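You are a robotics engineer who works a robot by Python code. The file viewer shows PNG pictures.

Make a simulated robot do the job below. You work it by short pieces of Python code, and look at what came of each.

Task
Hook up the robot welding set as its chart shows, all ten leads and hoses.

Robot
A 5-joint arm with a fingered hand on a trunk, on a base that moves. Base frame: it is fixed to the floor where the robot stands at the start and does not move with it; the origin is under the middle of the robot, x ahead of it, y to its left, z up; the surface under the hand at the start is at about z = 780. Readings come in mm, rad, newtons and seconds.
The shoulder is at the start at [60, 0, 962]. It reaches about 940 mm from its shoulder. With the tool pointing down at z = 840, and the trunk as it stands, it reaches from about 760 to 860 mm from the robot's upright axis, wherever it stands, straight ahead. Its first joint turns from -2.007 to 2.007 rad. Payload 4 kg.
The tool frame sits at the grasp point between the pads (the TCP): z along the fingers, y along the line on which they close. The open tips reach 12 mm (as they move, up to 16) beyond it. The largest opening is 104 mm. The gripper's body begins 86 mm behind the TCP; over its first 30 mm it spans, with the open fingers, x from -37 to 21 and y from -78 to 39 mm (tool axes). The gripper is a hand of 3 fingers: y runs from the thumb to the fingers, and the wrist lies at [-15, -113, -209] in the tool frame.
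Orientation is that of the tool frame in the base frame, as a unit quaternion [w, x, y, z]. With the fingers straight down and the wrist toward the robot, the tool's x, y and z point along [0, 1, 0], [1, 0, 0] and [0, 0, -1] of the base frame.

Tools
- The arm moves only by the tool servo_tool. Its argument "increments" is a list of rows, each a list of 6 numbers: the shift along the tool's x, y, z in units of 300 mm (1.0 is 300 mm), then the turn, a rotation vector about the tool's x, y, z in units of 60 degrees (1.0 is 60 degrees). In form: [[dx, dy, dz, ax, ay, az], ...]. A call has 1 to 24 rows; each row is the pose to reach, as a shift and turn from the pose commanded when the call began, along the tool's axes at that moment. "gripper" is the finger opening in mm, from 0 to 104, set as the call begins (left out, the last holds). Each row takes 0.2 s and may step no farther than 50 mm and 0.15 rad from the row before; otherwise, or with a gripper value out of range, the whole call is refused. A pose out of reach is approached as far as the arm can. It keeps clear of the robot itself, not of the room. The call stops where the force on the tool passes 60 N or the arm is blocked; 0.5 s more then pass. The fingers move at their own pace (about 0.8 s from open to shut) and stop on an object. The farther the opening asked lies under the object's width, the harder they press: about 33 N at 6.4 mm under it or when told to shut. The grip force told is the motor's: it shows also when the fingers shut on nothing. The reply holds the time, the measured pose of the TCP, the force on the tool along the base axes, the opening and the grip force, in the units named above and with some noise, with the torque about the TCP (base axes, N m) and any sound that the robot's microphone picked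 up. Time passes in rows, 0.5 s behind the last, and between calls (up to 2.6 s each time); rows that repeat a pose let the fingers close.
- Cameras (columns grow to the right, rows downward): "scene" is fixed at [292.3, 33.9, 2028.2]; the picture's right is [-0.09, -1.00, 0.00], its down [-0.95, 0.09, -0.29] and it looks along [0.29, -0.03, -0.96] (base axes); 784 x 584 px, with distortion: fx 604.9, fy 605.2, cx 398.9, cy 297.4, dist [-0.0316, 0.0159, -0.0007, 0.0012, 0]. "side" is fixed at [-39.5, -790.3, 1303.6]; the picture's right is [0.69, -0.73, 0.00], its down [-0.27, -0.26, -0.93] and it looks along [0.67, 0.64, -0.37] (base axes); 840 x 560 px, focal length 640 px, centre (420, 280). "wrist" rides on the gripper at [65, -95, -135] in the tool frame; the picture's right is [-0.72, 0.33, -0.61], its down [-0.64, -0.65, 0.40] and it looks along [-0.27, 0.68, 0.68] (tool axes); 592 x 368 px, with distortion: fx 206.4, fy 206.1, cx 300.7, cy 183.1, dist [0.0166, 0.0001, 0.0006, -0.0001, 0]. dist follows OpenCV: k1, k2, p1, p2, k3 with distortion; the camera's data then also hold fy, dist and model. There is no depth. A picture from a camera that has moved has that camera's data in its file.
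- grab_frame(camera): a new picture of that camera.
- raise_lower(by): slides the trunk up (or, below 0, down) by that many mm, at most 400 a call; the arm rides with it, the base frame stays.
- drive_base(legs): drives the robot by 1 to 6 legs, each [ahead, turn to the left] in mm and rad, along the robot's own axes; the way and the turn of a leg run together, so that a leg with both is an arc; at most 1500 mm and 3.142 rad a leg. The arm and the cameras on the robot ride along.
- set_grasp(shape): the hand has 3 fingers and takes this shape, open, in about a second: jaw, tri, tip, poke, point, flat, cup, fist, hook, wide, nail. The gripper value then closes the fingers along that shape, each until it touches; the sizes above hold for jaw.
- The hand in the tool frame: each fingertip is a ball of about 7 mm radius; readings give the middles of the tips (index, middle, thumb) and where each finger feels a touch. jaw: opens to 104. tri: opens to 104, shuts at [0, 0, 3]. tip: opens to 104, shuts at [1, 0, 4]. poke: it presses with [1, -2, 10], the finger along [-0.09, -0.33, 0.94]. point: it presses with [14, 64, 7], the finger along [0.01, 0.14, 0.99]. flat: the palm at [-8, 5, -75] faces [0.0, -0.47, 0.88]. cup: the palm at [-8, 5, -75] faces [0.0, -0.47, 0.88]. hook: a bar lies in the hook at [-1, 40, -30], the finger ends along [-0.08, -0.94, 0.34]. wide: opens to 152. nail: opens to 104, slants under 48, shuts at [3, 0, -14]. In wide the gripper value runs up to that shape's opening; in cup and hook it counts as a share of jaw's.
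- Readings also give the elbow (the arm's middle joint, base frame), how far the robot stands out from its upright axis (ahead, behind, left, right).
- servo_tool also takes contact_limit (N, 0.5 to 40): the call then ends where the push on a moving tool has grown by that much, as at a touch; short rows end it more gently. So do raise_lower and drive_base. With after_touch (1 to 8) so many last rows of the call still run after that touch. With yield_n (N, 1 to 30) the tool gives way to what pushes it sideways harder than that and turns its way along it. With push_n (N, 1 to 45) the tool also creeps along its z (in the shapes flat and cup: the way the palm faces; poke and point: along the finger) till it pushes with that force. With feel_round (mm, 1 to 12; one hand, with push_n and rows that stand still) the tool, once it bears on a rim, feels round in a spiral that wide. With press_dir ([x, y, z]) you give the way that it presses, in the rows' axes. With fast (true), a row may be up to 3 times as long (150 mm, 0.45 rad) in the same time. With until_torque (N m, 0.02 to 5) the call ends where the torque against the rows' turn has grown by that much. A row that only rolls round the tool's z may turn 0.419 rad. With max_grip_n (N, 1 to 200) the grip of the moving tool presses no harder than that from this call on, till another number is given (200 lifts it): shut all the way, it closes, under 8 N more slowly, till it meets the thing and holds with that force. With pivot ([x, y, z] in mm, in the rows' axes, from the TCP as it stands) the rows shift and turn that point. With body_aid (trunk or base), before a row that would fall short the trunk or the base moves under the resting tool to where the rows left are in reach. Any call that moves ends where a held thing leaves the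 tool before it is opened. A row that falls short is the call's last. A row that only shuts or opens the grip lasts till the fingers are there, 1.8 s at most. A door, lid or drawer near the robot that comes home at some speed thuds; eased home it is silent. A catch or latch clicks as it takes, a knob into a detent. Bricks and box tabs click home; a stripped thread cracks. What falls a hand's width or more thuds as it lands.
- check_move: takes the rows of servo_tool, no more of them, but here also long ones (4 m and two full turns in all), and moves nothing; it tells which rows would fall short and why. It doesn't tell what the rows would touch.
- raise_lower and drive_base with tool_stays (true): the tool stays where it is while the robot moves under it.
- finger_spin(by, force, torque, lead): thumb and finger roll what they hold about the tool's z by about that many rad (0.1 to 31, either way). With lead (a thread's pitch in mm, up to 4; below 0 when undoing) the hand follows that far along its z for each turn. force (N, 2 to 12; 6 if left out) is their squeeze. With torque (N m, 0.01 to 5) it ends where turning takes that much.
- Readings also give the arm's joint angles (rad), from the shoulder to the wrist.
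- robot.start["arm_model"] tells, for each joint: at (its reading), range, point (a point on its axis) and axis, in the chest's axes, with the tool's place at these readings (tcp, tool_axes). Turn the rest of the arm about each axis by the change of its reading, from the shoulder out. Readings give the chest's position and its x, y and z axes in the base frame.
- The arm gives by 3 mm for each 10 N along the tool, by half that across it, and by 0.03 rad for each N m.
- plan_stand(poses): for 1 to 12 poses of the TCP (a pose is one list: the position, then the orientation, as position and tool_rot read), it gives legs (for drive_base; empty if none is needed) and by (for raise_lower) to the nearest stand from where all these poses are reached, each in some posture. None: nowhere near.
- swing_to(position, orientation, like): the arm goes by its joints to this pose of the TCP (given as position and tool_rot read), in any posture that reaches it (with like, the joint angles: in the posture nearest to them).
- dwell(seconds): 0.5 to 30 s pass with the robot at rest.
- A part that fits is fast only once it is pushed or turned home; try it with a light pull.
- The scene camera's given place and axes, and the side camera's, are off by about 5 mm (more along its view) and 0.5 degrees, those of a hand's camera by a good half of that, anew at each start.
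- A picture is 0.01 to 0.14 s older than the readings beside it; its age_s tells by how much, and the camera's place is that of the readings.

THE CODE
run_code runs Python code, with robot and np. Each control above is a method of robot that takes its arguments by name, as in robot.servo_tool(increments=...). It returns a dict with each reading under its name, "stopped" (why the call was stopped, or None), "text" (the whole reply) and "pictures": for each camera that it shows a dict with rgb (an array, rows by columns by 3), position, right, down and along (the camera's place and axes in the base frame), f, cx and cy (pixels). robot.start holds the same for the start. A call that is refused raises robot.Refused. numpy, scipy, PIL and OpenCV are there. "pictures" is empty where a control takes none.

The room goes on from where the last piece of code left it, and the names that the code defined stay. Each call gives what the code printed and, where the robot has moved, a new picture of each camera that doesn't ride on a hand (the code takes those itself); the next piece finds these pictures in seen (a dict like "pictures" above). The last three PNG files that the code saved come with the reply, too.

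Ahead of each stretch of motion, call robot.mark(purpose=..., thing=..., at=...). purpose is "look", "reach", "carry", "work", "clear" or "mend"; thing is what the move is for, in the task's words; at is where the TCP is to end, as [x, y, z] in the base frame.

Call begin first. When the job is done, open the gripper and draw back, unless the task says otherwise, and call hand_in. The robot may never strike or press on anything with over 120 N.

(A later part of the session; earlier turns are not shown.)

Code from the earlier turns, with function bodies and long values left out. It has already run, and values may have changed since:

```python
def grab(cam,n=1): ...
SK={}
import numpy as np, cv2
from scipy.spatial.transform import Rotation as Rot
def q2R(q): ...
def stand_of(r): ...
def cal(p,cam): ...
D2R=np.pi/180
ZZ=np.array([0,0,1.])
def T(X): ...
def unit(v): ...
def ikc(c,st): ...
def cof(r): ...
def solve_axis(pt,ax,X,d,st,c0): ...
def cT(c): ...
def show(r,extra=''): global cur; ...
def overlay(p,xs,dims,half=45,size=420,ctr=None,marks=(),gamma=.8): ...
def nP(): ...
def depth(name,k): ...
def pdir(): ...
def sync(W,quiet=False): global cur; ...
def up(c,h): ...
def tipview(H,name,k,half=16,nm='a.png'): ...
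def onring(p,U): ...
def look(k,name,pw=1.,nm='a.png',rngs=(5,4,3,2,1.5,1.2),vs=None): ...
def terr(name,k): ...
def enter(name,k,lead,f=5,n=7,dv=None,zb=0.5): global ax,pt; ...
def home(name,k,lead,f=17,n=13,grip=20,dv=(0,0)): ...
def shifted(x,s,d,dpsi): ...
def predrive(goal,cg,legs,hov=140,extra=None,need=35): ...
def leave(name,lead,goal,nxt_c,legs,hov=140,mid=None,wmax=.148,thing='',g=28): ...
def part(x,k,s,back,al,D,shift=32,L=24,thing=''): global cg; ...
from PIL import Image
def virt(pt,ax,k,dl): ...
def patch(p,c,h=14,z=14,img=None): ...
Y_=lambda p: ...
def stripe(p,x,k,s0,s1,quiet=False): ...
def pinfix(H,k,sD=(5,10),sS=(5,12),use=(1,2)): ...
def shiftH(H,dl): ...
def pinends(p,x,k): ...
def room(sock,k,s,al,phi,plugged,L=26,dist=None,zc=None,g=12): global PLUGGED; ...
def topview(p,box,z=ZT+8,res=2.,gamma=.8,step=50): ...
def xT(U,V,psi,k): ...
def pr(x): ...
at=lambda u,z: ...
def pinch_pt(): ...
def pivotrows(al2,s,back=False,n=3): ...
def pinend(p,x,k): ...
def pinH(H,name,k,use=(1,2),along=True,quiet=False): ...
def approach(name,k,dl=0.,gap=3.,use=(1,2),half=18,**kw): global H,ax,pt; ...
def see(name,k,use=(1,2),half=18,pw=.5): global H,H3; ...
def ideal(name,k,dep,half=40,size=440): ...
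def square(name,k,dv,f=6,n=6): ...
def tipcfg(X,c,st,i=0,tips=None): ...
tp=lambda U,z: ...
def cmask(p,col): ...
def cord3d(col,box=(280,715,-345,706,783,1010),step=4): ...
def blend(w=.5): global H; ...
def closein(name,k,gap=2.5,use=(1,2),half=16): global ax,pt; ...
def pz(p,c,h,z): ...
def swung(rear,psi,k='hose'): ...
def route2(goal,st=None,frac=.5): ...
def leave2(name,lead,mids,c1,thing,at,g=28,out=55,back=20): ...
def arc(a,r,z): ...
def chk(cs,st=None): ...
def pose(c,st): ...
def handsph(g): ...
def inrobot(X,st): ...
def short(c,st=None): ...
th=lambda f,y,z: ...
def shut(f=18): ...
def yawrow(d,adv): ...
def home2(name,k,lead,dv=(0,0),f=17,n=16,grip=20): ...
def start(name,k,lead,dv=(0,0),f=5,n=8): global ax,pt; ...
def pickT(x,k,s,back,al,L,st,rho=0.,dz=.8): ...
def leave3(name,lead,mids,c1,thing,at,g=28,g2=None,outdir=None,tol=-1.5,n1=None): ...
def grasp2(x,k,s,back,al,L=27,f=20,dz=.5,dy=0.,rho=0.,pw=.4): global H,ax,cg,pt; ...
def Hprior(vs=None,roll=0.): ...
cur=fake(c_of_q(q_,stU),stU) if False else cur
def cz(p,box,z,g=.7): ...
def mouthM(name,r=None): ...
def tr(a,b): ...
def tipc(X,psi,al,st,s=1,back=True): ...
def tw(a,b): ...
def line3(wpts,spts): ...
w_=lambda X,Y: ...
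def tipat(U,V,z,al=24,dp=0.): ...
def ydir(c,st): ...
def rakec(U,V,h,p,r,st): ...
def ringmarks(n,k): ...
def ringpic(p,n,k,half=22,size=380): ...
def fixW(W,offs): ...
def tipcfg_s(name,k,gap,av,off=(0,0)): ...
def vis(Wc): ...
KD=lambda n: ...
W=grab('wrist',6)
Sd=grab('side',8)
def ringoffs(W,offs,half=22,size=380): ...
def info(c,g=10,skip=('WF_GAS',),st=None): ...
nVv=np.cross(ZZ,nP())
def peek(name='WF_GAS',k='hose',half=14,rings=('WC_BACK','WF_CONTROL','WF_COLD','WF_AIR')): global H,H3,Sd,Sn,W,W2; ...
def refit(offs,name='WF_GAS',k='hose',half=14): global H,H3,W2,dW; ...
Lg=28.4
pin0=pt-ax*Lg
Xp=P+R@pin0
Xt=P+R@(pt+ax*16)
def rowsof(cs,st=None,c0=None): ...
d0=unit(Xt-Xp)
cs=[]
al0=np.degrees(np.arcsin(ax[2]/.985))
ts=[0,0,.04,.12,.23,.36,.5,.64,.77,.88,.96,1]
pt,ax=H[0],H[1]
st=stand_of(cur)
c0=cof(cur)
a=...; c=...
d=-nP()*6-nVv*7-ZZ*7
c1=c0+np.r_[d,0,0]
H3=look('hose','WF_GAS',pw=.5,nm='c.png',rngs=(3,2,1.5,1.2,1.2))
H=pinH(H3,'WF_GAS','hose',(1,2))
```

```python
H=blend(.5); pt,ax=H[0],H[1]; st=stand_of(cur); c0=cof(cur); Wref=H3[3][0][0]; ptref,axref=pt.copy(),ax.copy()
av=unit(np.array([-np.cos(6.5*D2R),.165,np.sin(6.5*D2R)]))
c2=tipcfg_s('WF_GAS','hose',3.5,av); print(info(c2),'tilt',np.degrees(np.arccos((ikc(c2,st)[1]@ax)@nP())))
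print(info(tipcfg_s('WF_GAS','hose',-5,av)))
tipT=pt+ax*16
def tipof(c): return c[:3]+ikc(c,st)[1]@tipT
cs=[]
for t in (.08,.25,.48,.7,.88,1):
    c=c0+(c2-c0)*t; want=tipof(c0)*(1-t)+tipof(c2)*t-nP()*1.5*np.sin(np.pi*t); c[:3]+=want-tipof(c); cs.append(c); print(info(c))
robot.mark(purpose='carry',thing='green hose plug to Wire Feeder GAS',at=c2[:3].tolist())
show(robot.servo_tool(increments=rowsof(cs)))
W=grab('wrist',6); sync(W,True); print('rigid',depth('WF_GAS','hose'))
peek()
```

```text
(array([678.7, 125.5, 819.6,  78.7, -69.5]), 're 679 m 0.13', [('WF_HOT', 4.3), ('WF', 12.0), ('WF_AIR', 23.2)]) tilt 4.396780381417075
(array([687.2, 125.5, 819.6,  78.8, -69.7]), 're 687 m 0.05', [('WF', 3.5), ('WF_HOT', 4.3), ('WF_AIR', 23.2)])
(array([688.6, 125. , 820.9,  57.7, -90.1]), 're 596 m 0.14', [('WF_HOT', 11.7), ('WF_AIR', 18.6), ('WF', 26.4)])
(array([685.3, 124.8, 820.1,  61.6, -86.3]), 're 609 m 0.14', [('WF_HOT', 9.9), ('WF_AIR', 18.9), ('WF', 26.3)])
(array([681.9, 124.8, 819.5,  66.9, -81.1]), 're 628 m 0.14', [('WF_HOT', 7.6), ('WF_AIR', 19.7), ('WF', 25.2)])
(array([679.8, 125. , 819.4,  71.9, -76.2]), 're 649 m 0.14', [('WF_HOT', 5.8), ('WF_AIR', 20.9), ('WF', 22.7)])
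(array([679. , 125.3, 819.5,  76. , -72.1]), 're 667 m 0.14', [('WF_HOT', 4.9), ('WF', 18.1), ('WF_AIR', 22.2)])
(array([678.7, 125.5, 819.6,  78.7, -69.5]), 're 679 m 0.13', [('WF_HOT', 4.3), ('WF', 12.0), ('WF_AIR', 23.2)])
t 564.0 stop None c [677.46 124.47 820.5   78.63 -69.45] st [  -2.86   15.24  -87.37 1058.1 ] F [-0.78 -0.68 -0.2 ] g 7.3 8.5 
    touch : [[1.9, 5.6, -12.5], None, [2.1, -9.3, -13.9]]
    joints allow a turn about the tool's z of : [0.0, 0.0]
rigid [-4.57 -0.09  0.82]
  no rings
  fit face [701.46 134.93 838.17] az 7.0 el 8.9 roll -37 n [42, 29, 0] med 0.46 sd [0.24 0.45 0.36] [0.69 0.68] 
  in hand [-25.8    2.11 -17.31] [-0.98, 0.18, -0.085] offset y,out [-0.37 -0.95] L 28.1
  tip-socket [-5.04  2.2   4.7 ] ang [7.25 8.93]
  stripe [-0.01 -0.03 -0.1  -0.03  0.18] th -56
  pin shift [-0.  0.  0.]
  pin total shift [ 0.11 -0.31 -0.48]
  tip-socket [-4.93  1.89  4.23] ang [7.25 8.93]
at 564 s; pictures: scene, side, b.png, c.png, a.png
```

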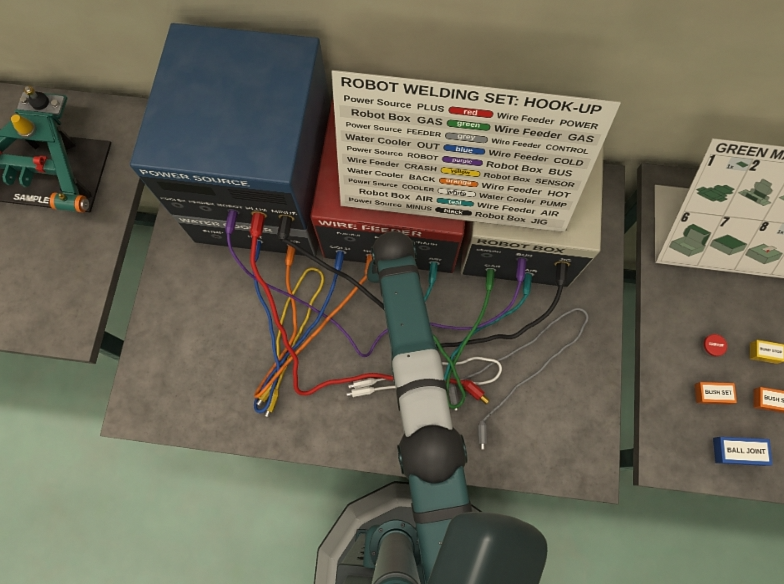

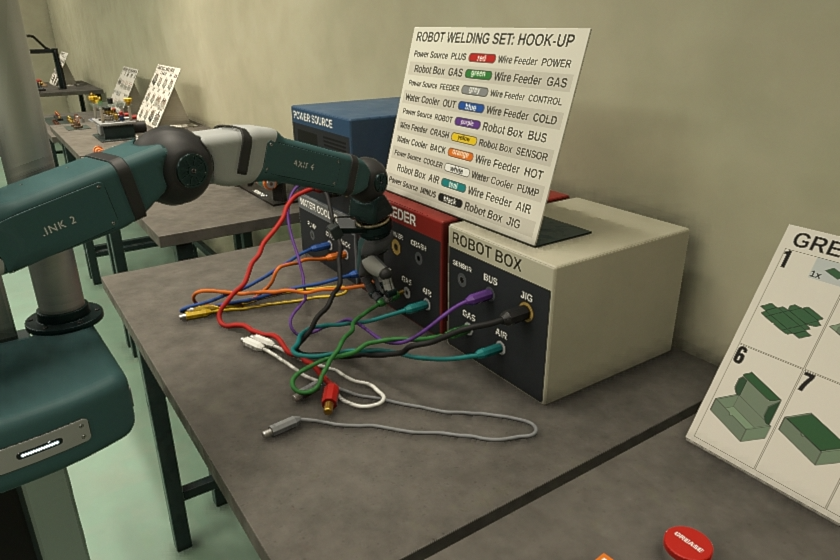

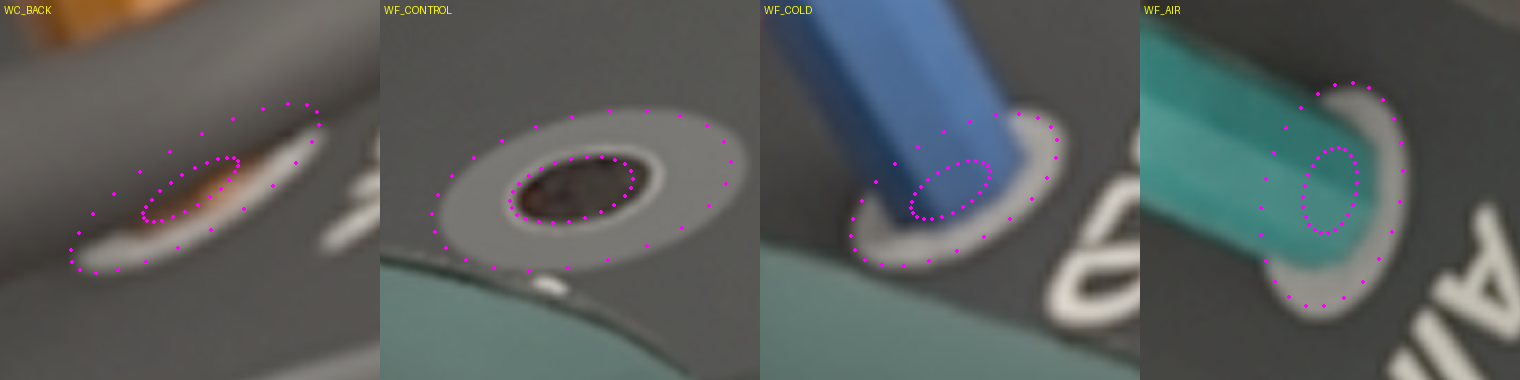

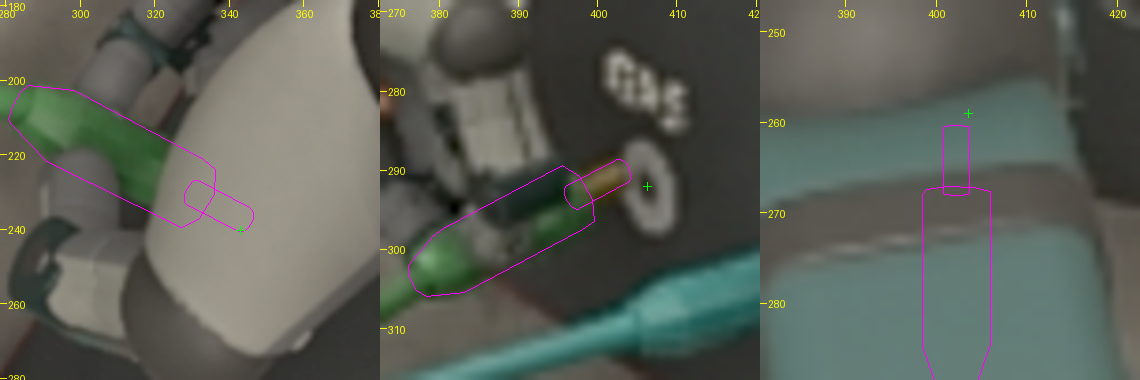

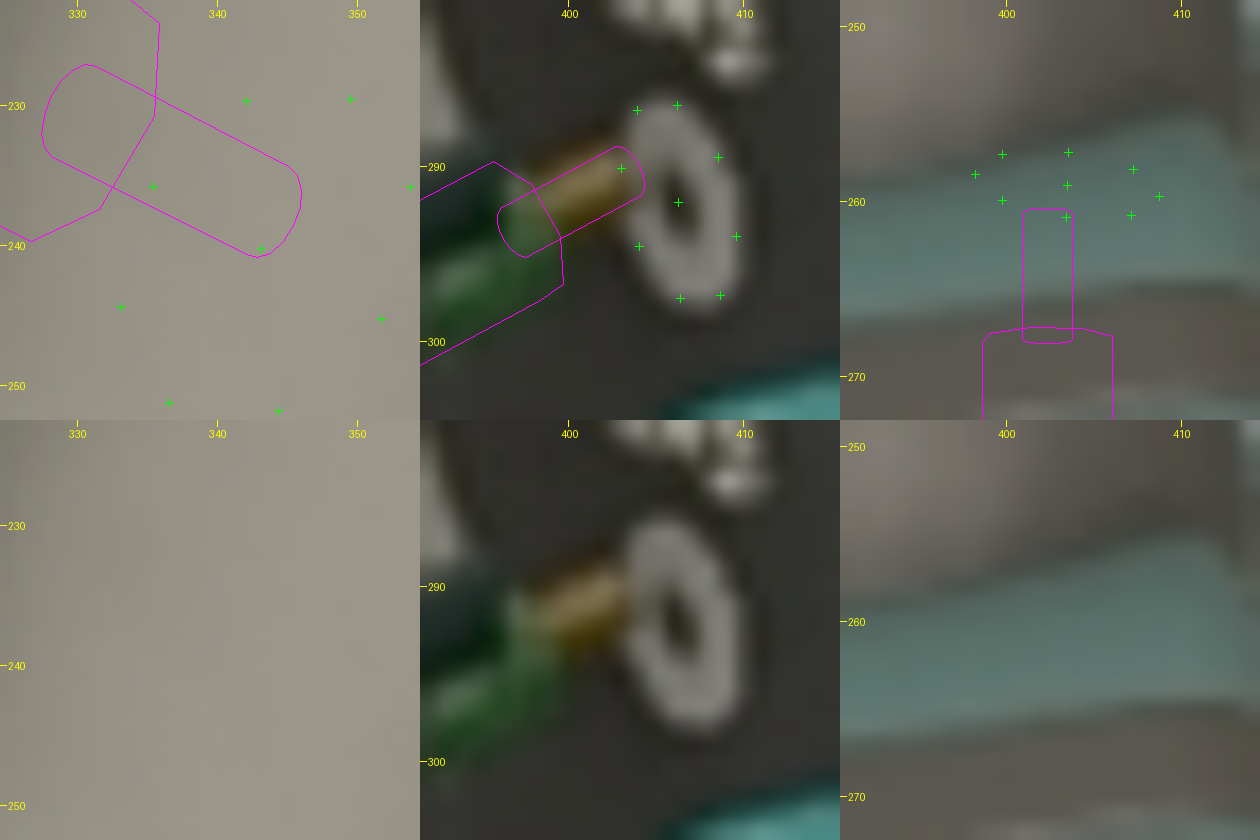

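```python
refit({'WC_BACK':(9,0),'WF_CONTROL':(10,0),'WF_COLD':(6,-1),'WF_AIR':(6,7)})
```

```text
shift [-0.21  0.01 -0.8 ] [-0.  -0.5  0.2  0.6  0.5  0.6 -0.7 -0.8 -0.1  0.  -0.4]
  fit face [701.06 134.49 838.36] az 6.4 el 9.2 roll -35 n [41, 31, 0] med 0.38 sd [0.24 0.42 0.33] [0.65 0.66] 
  in hand [-25.83   1.18 -17.89] [-0.982, 0.168, -0.083] offset y,out [-0.99 -1.56] L 28.0
  tip-socket [-5.44  1.58  4.97] ang [6.59 9.23]
  stripe [-0.01 -0.02 -0.1  -0.04  0.17] th -56
  pin shift [-0.  0.  0.]
  pin total shift [ 0.11 -0.3  -0.46]
  tip-socket [-5.32  1.28  4.51] ang [6.59 9.23]
at 564 s; pictures: c.png, a.png
```

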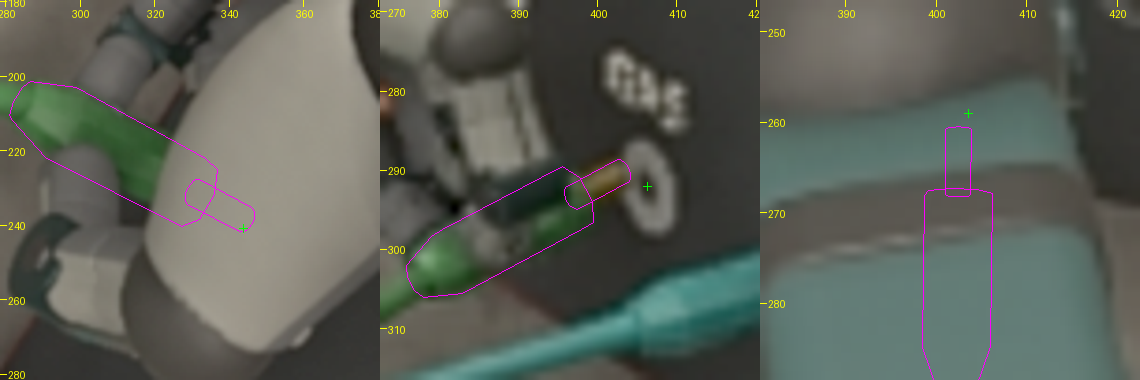

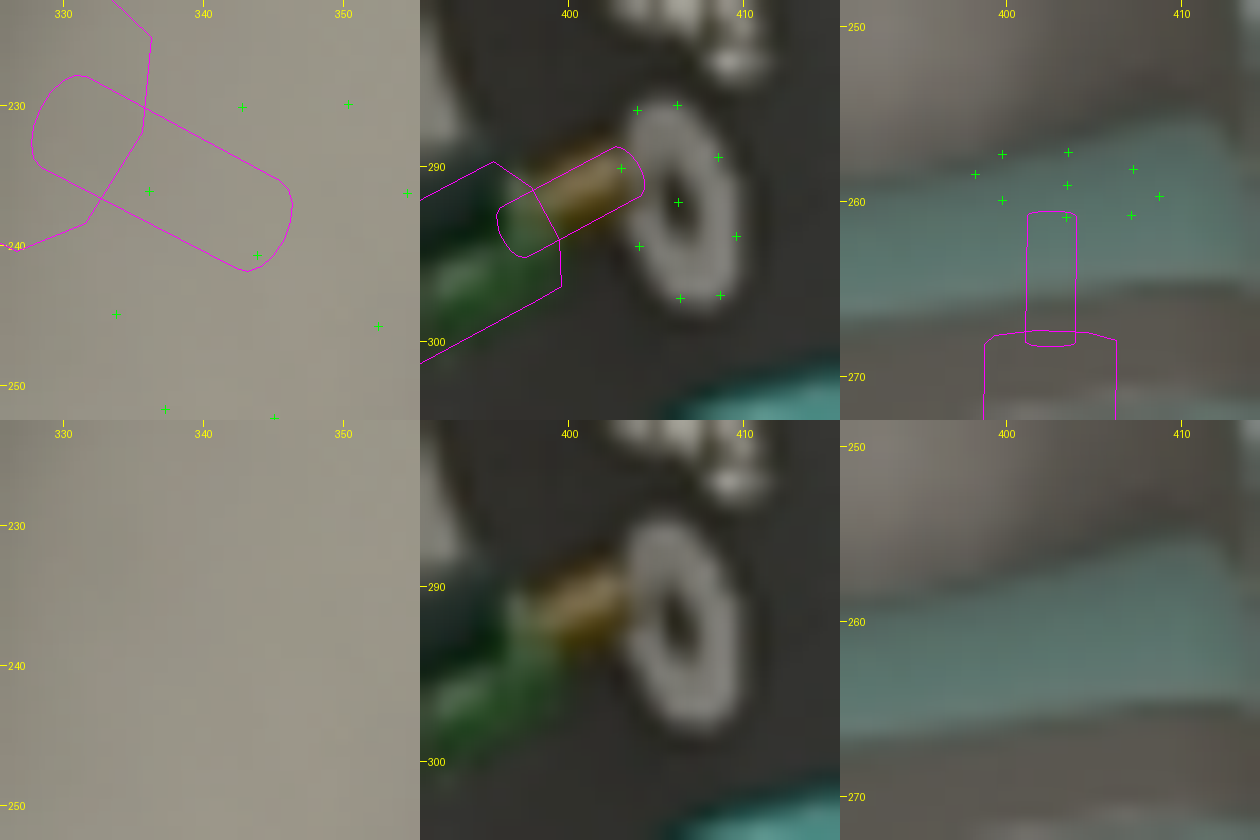

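```python
H=blend(.5); pt,ax=H[0],H[1]
robot.mark(purpose='work',thing='green hose plug into Wire Feeder GAS',at=(np.array(cur['position'])+nP()*21).tolist())
lat=[(-.8,-3.4),(-.8,-3.9),(-1.1,-4.4),(-1.5,-5.0),(-1.9,-5.6),(-2.4,-6.3),(-2.6,-6.6),(-2.2,-6.0),(-1.6,-5.0)]
rows=[yawrow(nVv*a+ZZ*b,min(8,3+i)) for i,(a,b) in enumerate(lat)]
show(robot.servo_tool(increments=rows,push_n=5,press_dir=pdir(),max_grip_n=22))
W=grab('wrist',6); sync(W,True); print('rigid',depth('WF_GAS','hose'),mouthM('WF_GAS'))
peek()
```

```text
t 566.6 stop None c [682.94 123.71 813.8   78.72 -69.46] st [  -3.07   15.3   -87.37 1058.1 ] F [-5.75  0.1  -1.3 ] g 7.4 22.1 
    touch : [[2.4, 5.7, -13.8], None, [1.7, -9.4, -15.1]]
    joints allow a turn about the tool's z of : [0.0, 0.0]
rigid [ 0.22 -1.37 -0.94] (array([-5.75,  0.1 , -1.3 ]), array([0.04, 0.03, 0.01]))
  rings ['WF_CONTROL'] shift [-0.8   0.53 -0.83] [ 0.02 -0.04 -0.04] res 0.04
  fit face [704.53 133.79 831.1 ] az 8.6 el 6.2 roll -39 n [43, 26, 0] med 0.38 sd [0.31 0.46 0.41] [0.7 0.8] 
  in hand [-24.4    2.59 -18.26] [-0.971, 0.23, -0.067] offset y,out [-2.11 -2.36] L 27.4
  tip-socket [-1.93  1.51 -3.13] ang [8.79 6.19]
  stripe [ 0.5   0.11 -0.24 -0.33 -0.03] th -56
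  pin shift [-0.  0.  0.]
  pin total shift [ 0.08 -0.24 -0.37]
  tip-socket [-1.86  1.28 -3.49] ang [8.79 6.19]
at 567 s; pictures: scene, side, b.png, c.png, a.png
```

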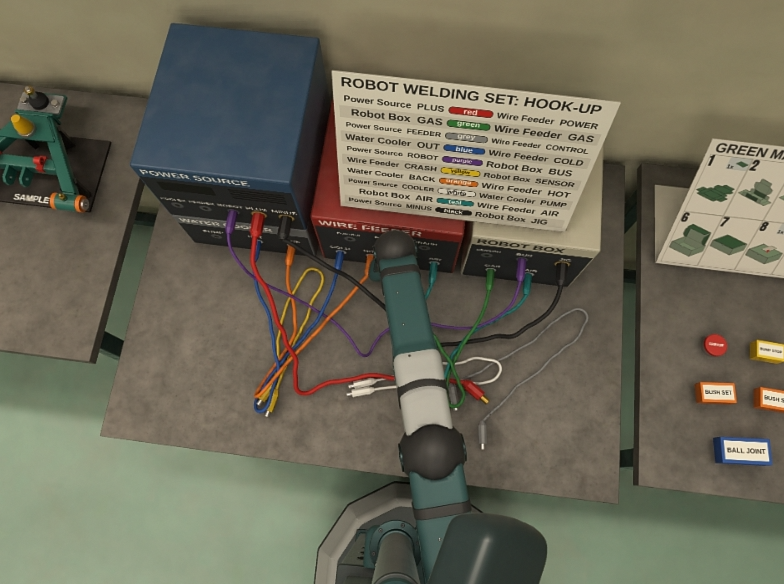

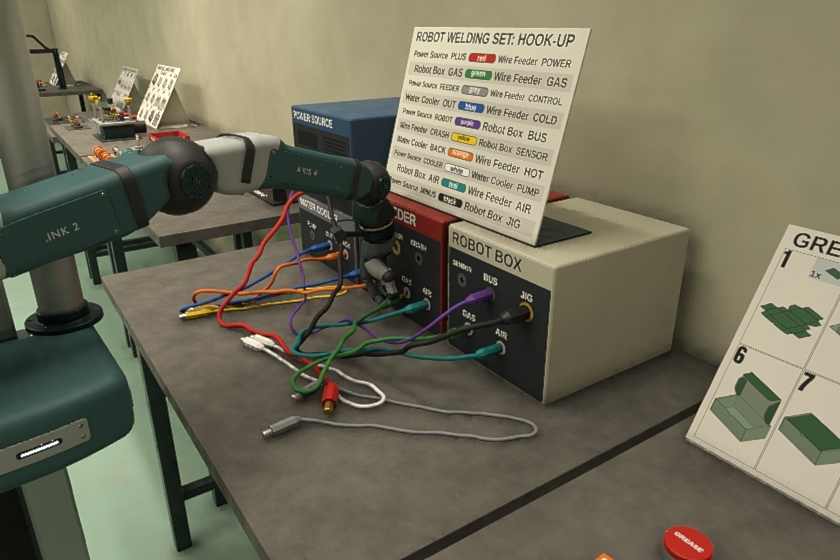

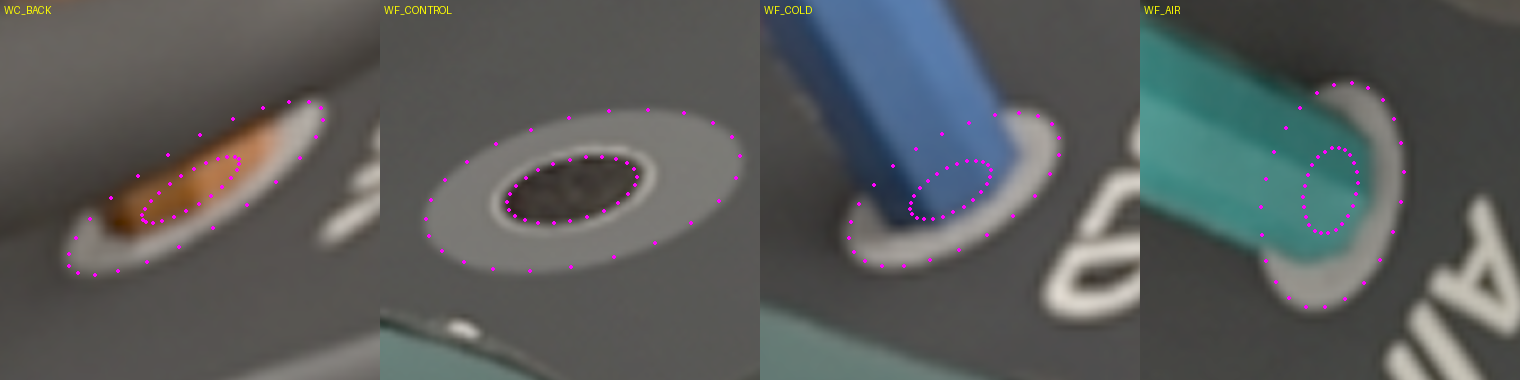

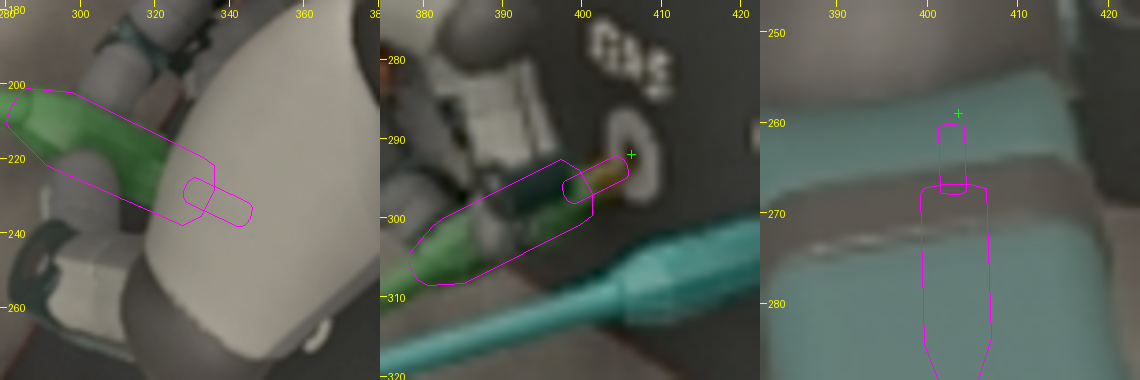

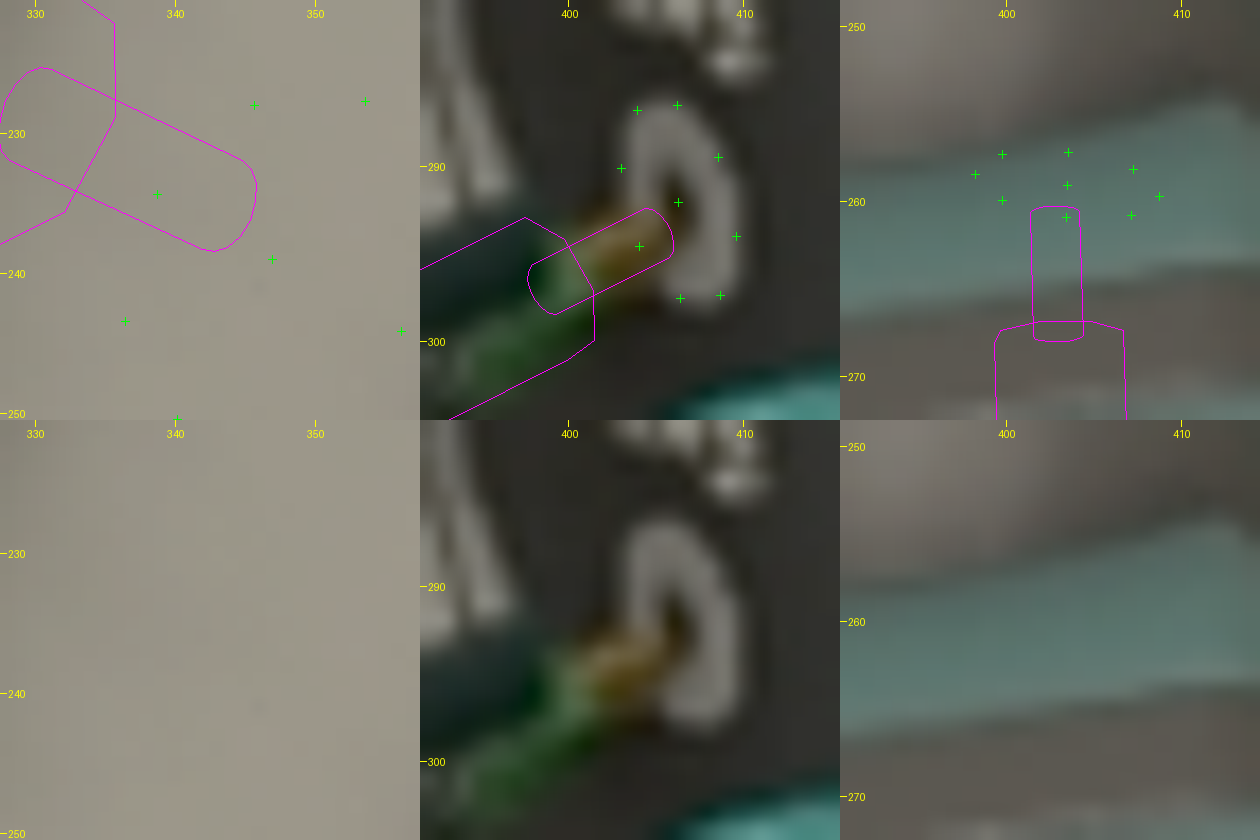

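```python
H=blend(.5); pt,ax=H[0],H[1]
lat=[(0,1.2),(0,2.4),(-.2,3.4),(-.7,4.0),(-1.4,4.1),(-2.1,3.8),(-2.6,3.4),(-2.6,3.4)]
rows=[yawrow(nVv*a+ZZ*b,min(3,.5*i)) for i,(a,b) in enumerate(lat)]
show(robot.servo_tool(increments=rows,push_n=5,press_dir=pdir()))
W=grab('wrist',6); sync(W,True); print('rigid',depth('WF_GAS','hose'),mouthM('WF_GAS'))
peek()
```

```text
t 568.7 stop None c [685.76 121.04 818.3   78.64 -69.31] st [  -2.88   15.34  -87.37 1058.1 ] F [-2.31 -0.19 -0.5 ] g 6.9 17.9 
    touch : [[1.8, 6.1, -13.1], None, [1.6, -8.9, -14.6]]
    joints allow a turn about the tool's z of : [0.0, 0.0]
rigid [ 0.48 -1.59  1.07] (array([-2.31, -0.19, -0.5 ]), array([-0.04,  0.05,  0.05]))
  rings ['WF_CONTROL'] shift [-0.36  0.53  0.29] [ 0.03  0.02 -0.02] res 0.03
  fit face [706.91 130.4  839.64] az 6.2 el 13.7 roll -34 n [41, 21, 0] med 0.40 sd [0.23 0.44 0.56] [0.68 1.01] 
  in hand [-25.59  -0.4  -20.78] [-0.98, 0.131, -0.153] offset y,out [-2.66 -2.66] L 28.3
  tip-socket [ 0.19 -2.56  7.47] ang [ 6.43 13.67]
  stripe [ 0.6   0.68  0.27 -0.63 -0.86] th -54
  pin shift [ 0.   -0.01 -0.01]
  pin total shift [ 0.6  -1.32 -1.85]
  tip-socket [ 0.79 -3.88  5.62] ang [ 6.43 13.67]
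at 569 s; pictures: scene, side, b.png, c.png, a.png
```

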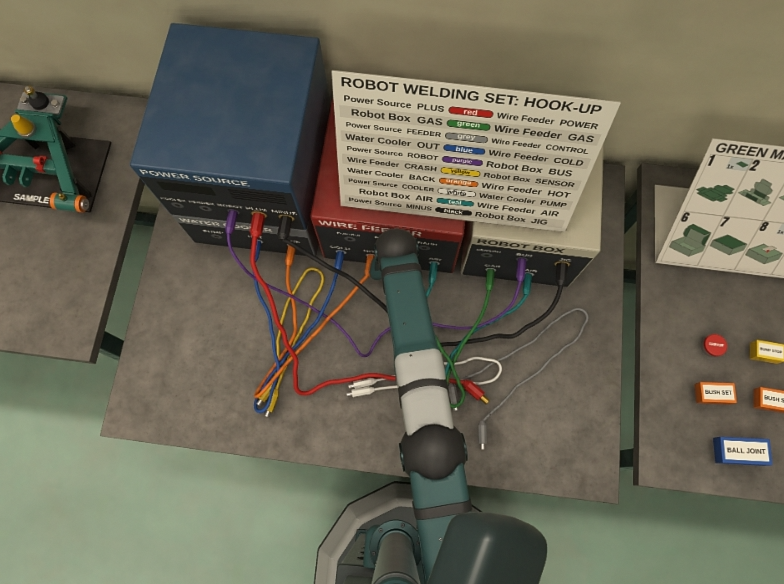

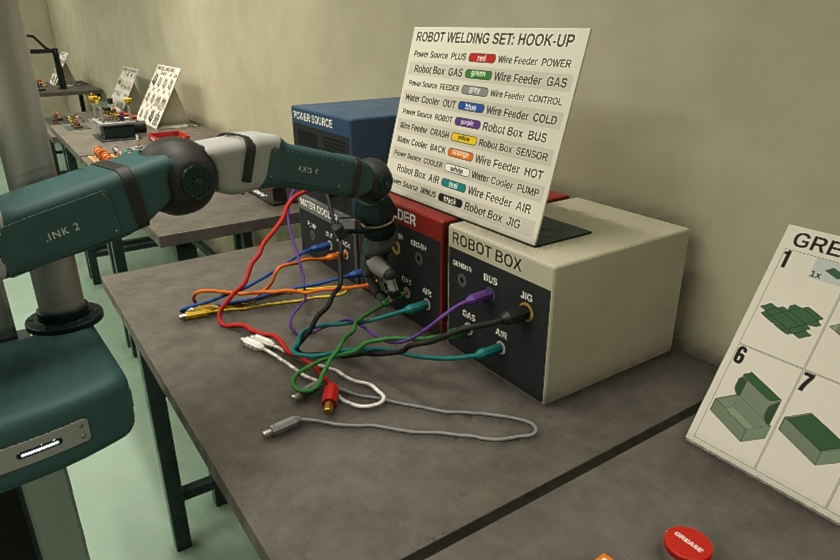

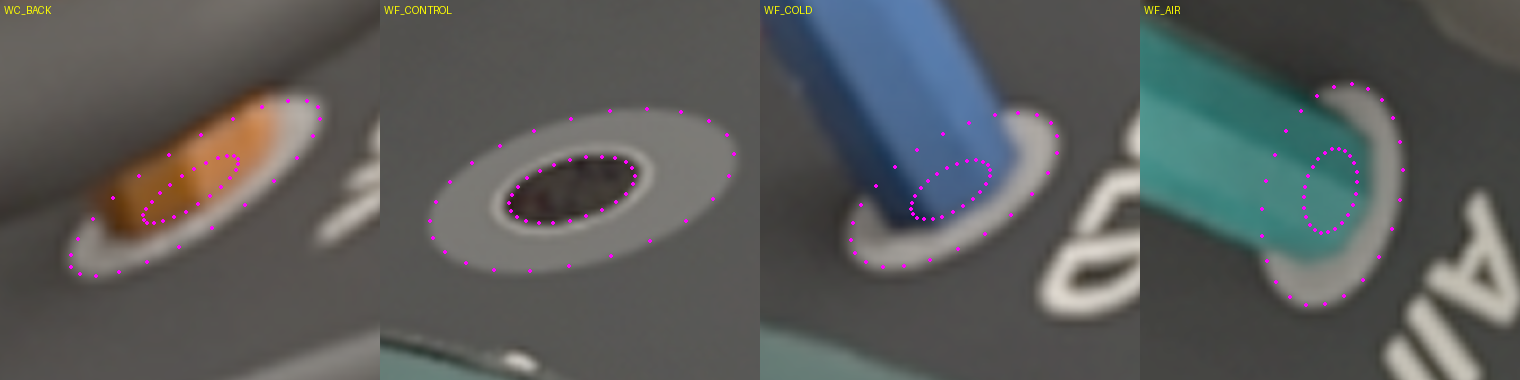

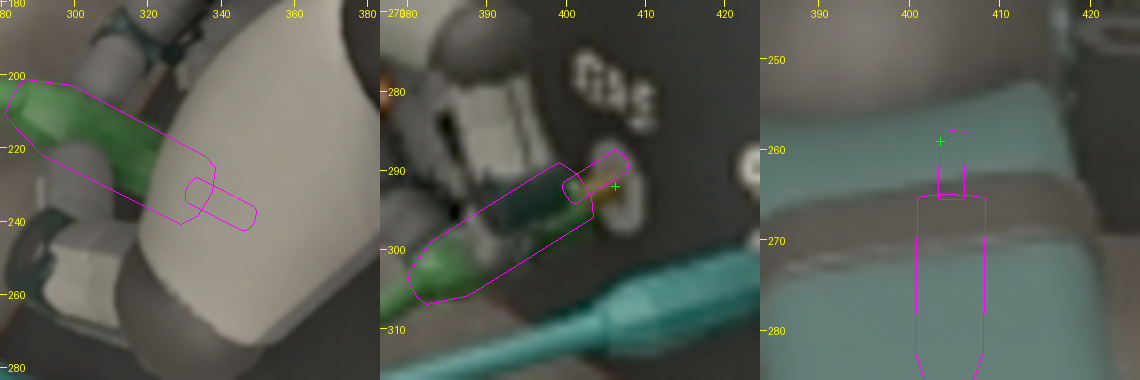

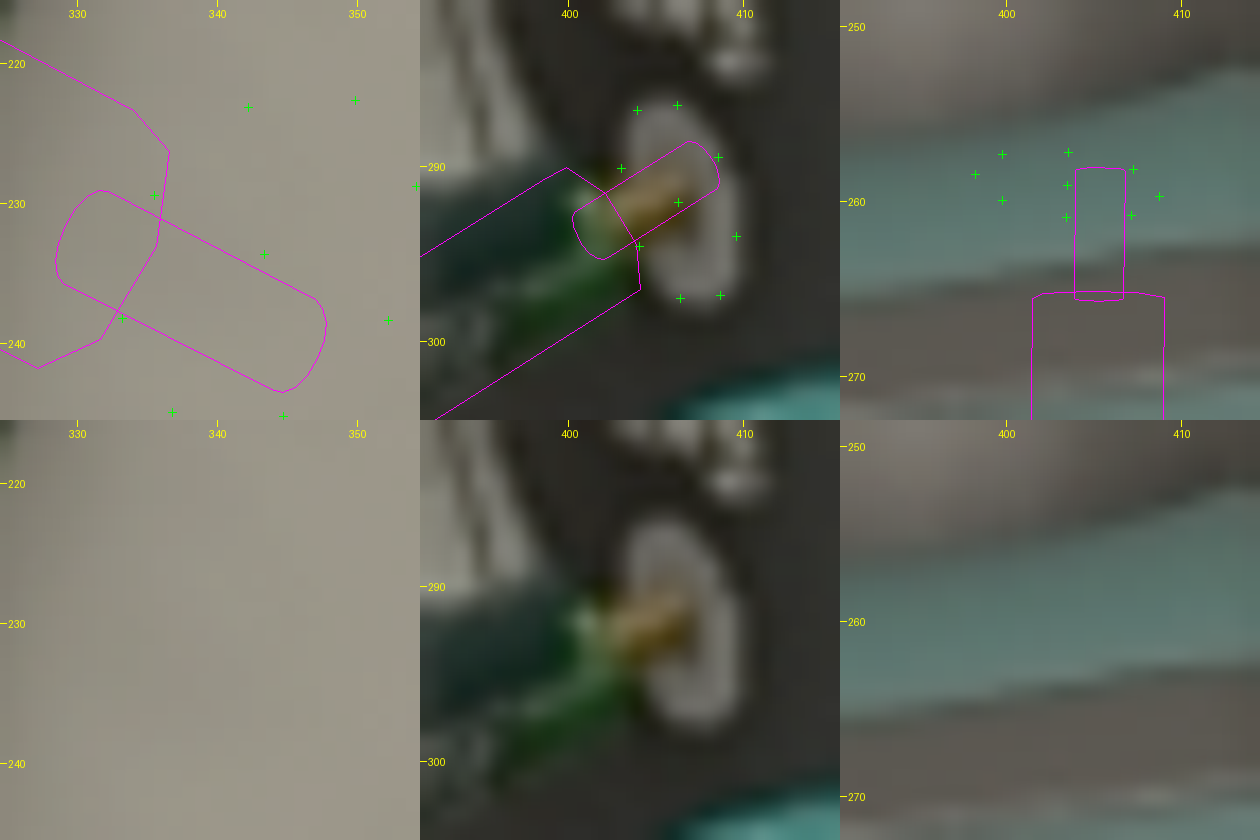

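```python
st=stand_of(cur); c0=cof(cur); R=ikc(c0,st)[1]; P=c0[:3]
t_=np.array(cur['fingertips']); pin0=np.array([2.0,-3.0,-15.8]); Xp=P+R@pin0
a0=R.T@nP(); print('normal in tool',a0, 'pinch off axis',T(Xp-SK['WF_GAS']))
def pivcfg(dal,adv,lat=(0,0),c0=c0):
    av=Rot.from_rotvec([0,dal*D2R,0]).apply(a0)
    c,e=solve_axis(pin0,av,Xp+nP()*adv+nVv*lat[0]+ZZ*lat[1],nP(),st,c0); return c,av
for dal,adv in [(0,0),(1.5,2.5),(8,5),(14,9),(20,14),(24,14)]:
    c,av=pivcfg(dal,adv); print(dal,adv,av.round(2),info(c))
cs=[pivcfg(1.5*t,2.6*t,(.5*t,.3*t))[0] for t in (.4,.8,1)]
show(robot.servo_tool(increments=rowsof(cs)))
W=grab('wrist',6); sync(W,True); print('rigid',depth('WF_GAS','hose'),mouthM('WF_GAS'))
Sd=grab('side',8); overlay(cal(Sd,'side'),[],[],half=26,size=700,ctr=SK['WF_GAS']-nP()*10,marks=[SK['WF_GAS']],gamma=.6).save('a.png')
```

```text
normal in tool [-0.98  0.17  0.11] pinch off axis [-42.22  -6.7   -4.09]
0 0 [-0.98  0.17  0.11] (array([684.1, 121.5, 817.6,  78.7, -69.2]), 're 683 m 0.09', [('WF', 5.9), ('WF_HOT', 7.2), ('WF_AIR', 18.7)])
1.5 2.5 [-0.98  0.17  0.13] (array([687. , 121.6, 817.7,  77.4, -70.1]), 're 681 m 0.11', [('WF', 5.4), ('WF_HOT', 7.3), ('WF_AIR', 18.5)])
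8 5 [-0.95  0.17  0.24] (array([691.2, 122. , 818.1,  72. , -73.5]), 're 661 m 0.15', [('WF_HOT', 7.9), ('WF', 9.0), ('WF_AIR', 17.8)])
14 9 [-0.92  0.17  0.34] (array([696.7, 122.4, 818.7,  67. , -76.6]), 're 645 m 0.15', [('WF', 6.7), ('WF_HOT', 8.3), ('WF_AIR', 17.2)])
20 14 [-0.88  0.17  0.43] (array([703.1, 122.8, 819.5,  62. , -79.8]), 're 631 m 0.15', [('WF', 3.5), ('WF_HOT', 8.7), ('WF_AIR', 16.7)])
24 14 [-0.85  0.17  0.49] (array([704. , 123.1, 820. ,  58.7, -81.8]), 're 618 m 0.15', [('WF', 4.7), ('WF_HOT', 9.1), ('WF_AIR', 16.4)])
t 569.7 stop None c [686.18 121.02 819.1   77.49 -69.91] st [  -2.96   15.22  -87.48 1058.1 ] F [-4.11 -2.31 -0.7 ] g 7.2 22.0 
    touch : [[2.8, 5.9, -12.5], None, [1.3, -8.5, -15.1]]
    joints allow a turn about the tool's z of : [0.0, 0.0]
rigid [1.76 0.52 4.03] (array([-4.11, -2.31, -0.7 ]), array([-0.02,  0.03,  0.13]))
at 570 s; pictures: scene, side, a.png
```

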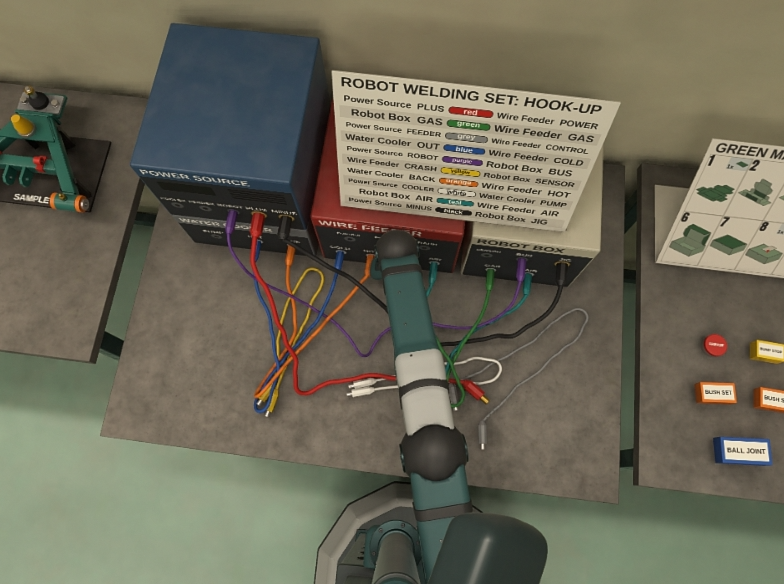

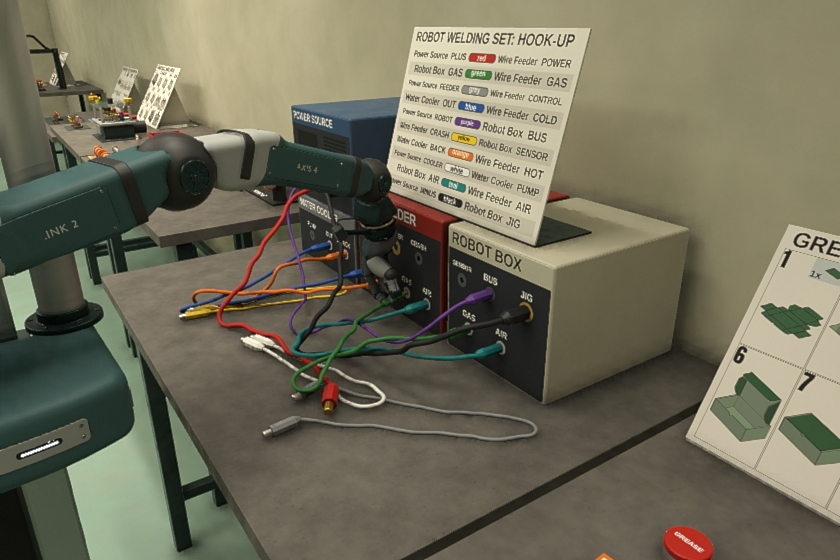

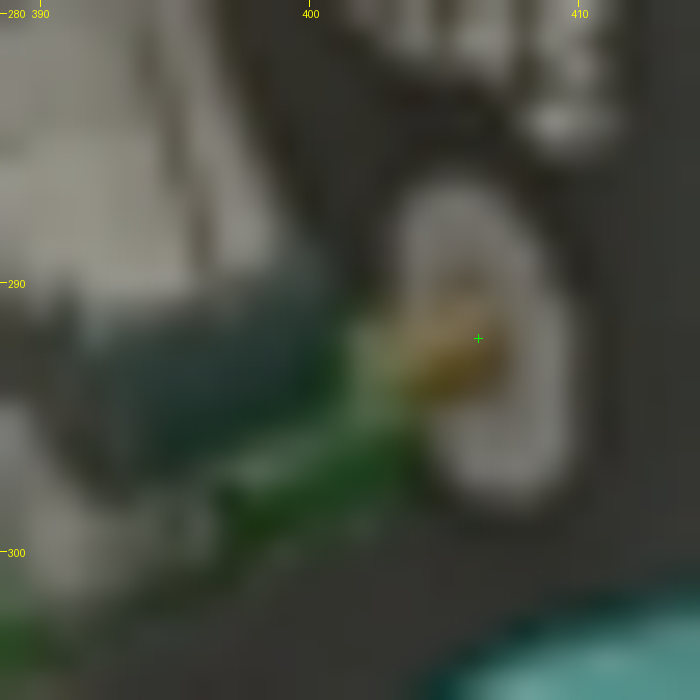

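```python
cA,_=pivcfg(1.5,2.6,(.5,.3))
cs=[]
for t in (.08,.2,.35,.5,.65,.8,.92,1):
    u=min(1,t*1.5); cs.append(pivcfg(1.5+20.5*t**1.3,2.6+4.4*t,(.5+5.2*u,.3+3.2*u))[0])
print(info(cs[3]),info(cs[-1]),info(pivcfg(22,14.5,(5.7,3.5))[0]))
show(robot.servo_tool(increments=rowsof(cs,c0=cA),contact_limit=12))
W=grab('wrist',6); sync(W,True); print(mouthM('WF_GAS'))
R=q2R(cur['tool_rot']); P=np.array(cur['position']); print('pinch',T(P+R@pin0-SK['WF_GAS']),cur['fingertips'])
ax=R.T@nP(); pt=pin0+ax*28; print(ax)
ideal('WF_GAS','hose',depth('WF_GAS','hose')[0])
```

```text
(array([691.5, 126.6, 821. ,  70.4, -74. ]), 're 656 m 0.14', [('WF_HOT', 5.0), ('WF', 9.7), ('WF_AIR', 22.6)]) (array([696.6, 128.8, 823.2,  60.2, -80.1]), 're 619 m 0.14', [('WF_HOT', 4.6), ('WF', 11.1), ('WF_AIR', 23.0)]) (array([704.1, 128.7, 823.2,  60.3, -80.3]), 're 626 m 0.14', [('WF', 3.6), ('WF_HOT', 4.6), ('WF_AIR', 23.0)])
t 571.6 stop None c [695.65 127.86 822.    60.55 -79.97] st [  -2.74   15.16  -87.37 1058.1 ] F [-2.12 -2.5  -3.7 ] g 6.8 21.8 
    touch : [[2.2, 4.4, -10.0], None, [2.1, -8.8, -15.2]]
    joints allow a turn about the tool's z of : [0.0, 0.0]
(array([-2.12, -2.5 , -3.7 ]), array([-0.02,  0.03,  0.06]))
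pinch [-36.29  -1.98  -2.05] [[4.4, 10.1, -12.5], [-9.1, -1.8, -58.7], [1.1, -12.8, -15.9]]
[-0.87  0.18  0.46]
  no rings
at 572 s; pictures: scene, side, a.png
```

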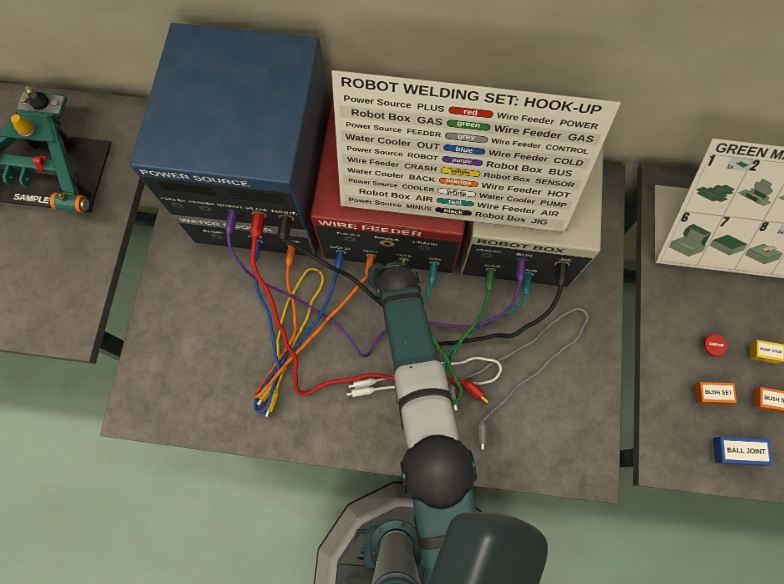

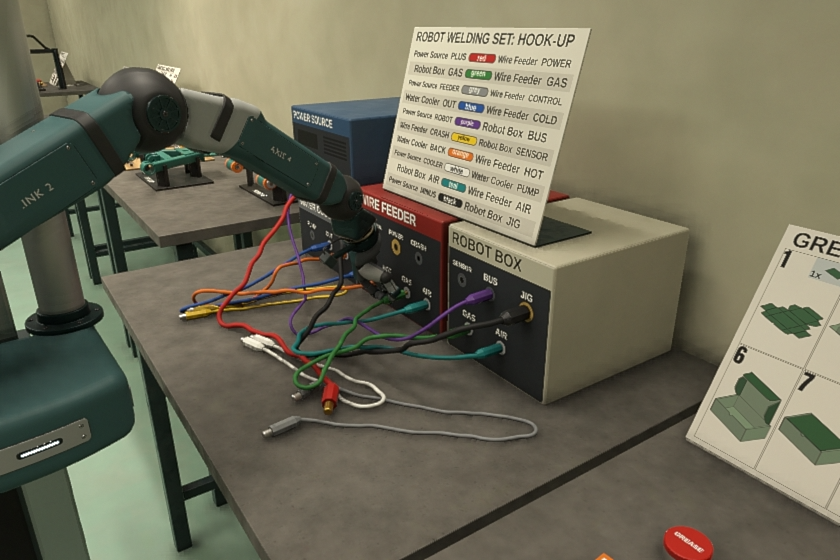

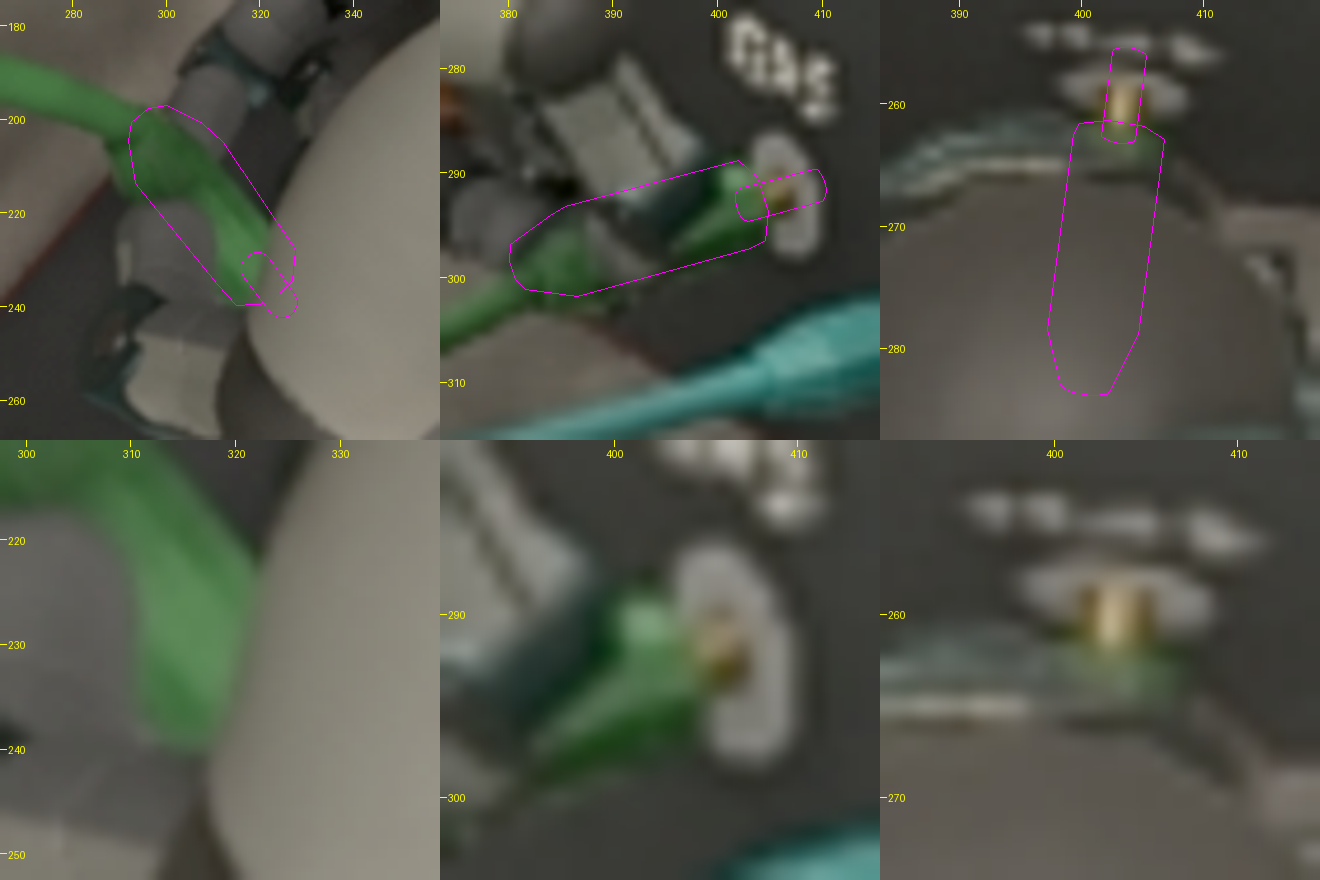

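```python
ok=home2('WF_GAS','hose','green',(.5,.5),f=17,n=13,grip=24); print(ok,mouthM('WF_GAS'))
ideal('WF_GAS','hose',16)
```

```text
t 574.6 stop None c [703.52 128.83 823.5   60.47 -80.23] st [  -6.14   15.76  -87.48 1056.2 ] F [-12.62  -2.19  -3.9 ] g 7.5 24.1 
    mean force : [-12.23, 1.42, -4.02]
    touch : [[0.8, 5.3, -10.7], None, [2.2, -8.7, -15.1]]
    joints allow a turn about the tool's z of : [0.0, 0.0]
    heard : snap
depth [15.82 -0.92 -0.19] [[2.2, 10.6, -12.7], [-9.1, -1.8, -58.7], [1.8, -12.5, -16.2]]
True (array([-12.62,  -2.19,  -3.9 ]), array([0.  , 0.16, 0.11]))
  no rings
at 575 s; pictures: scene, side, a.png
```

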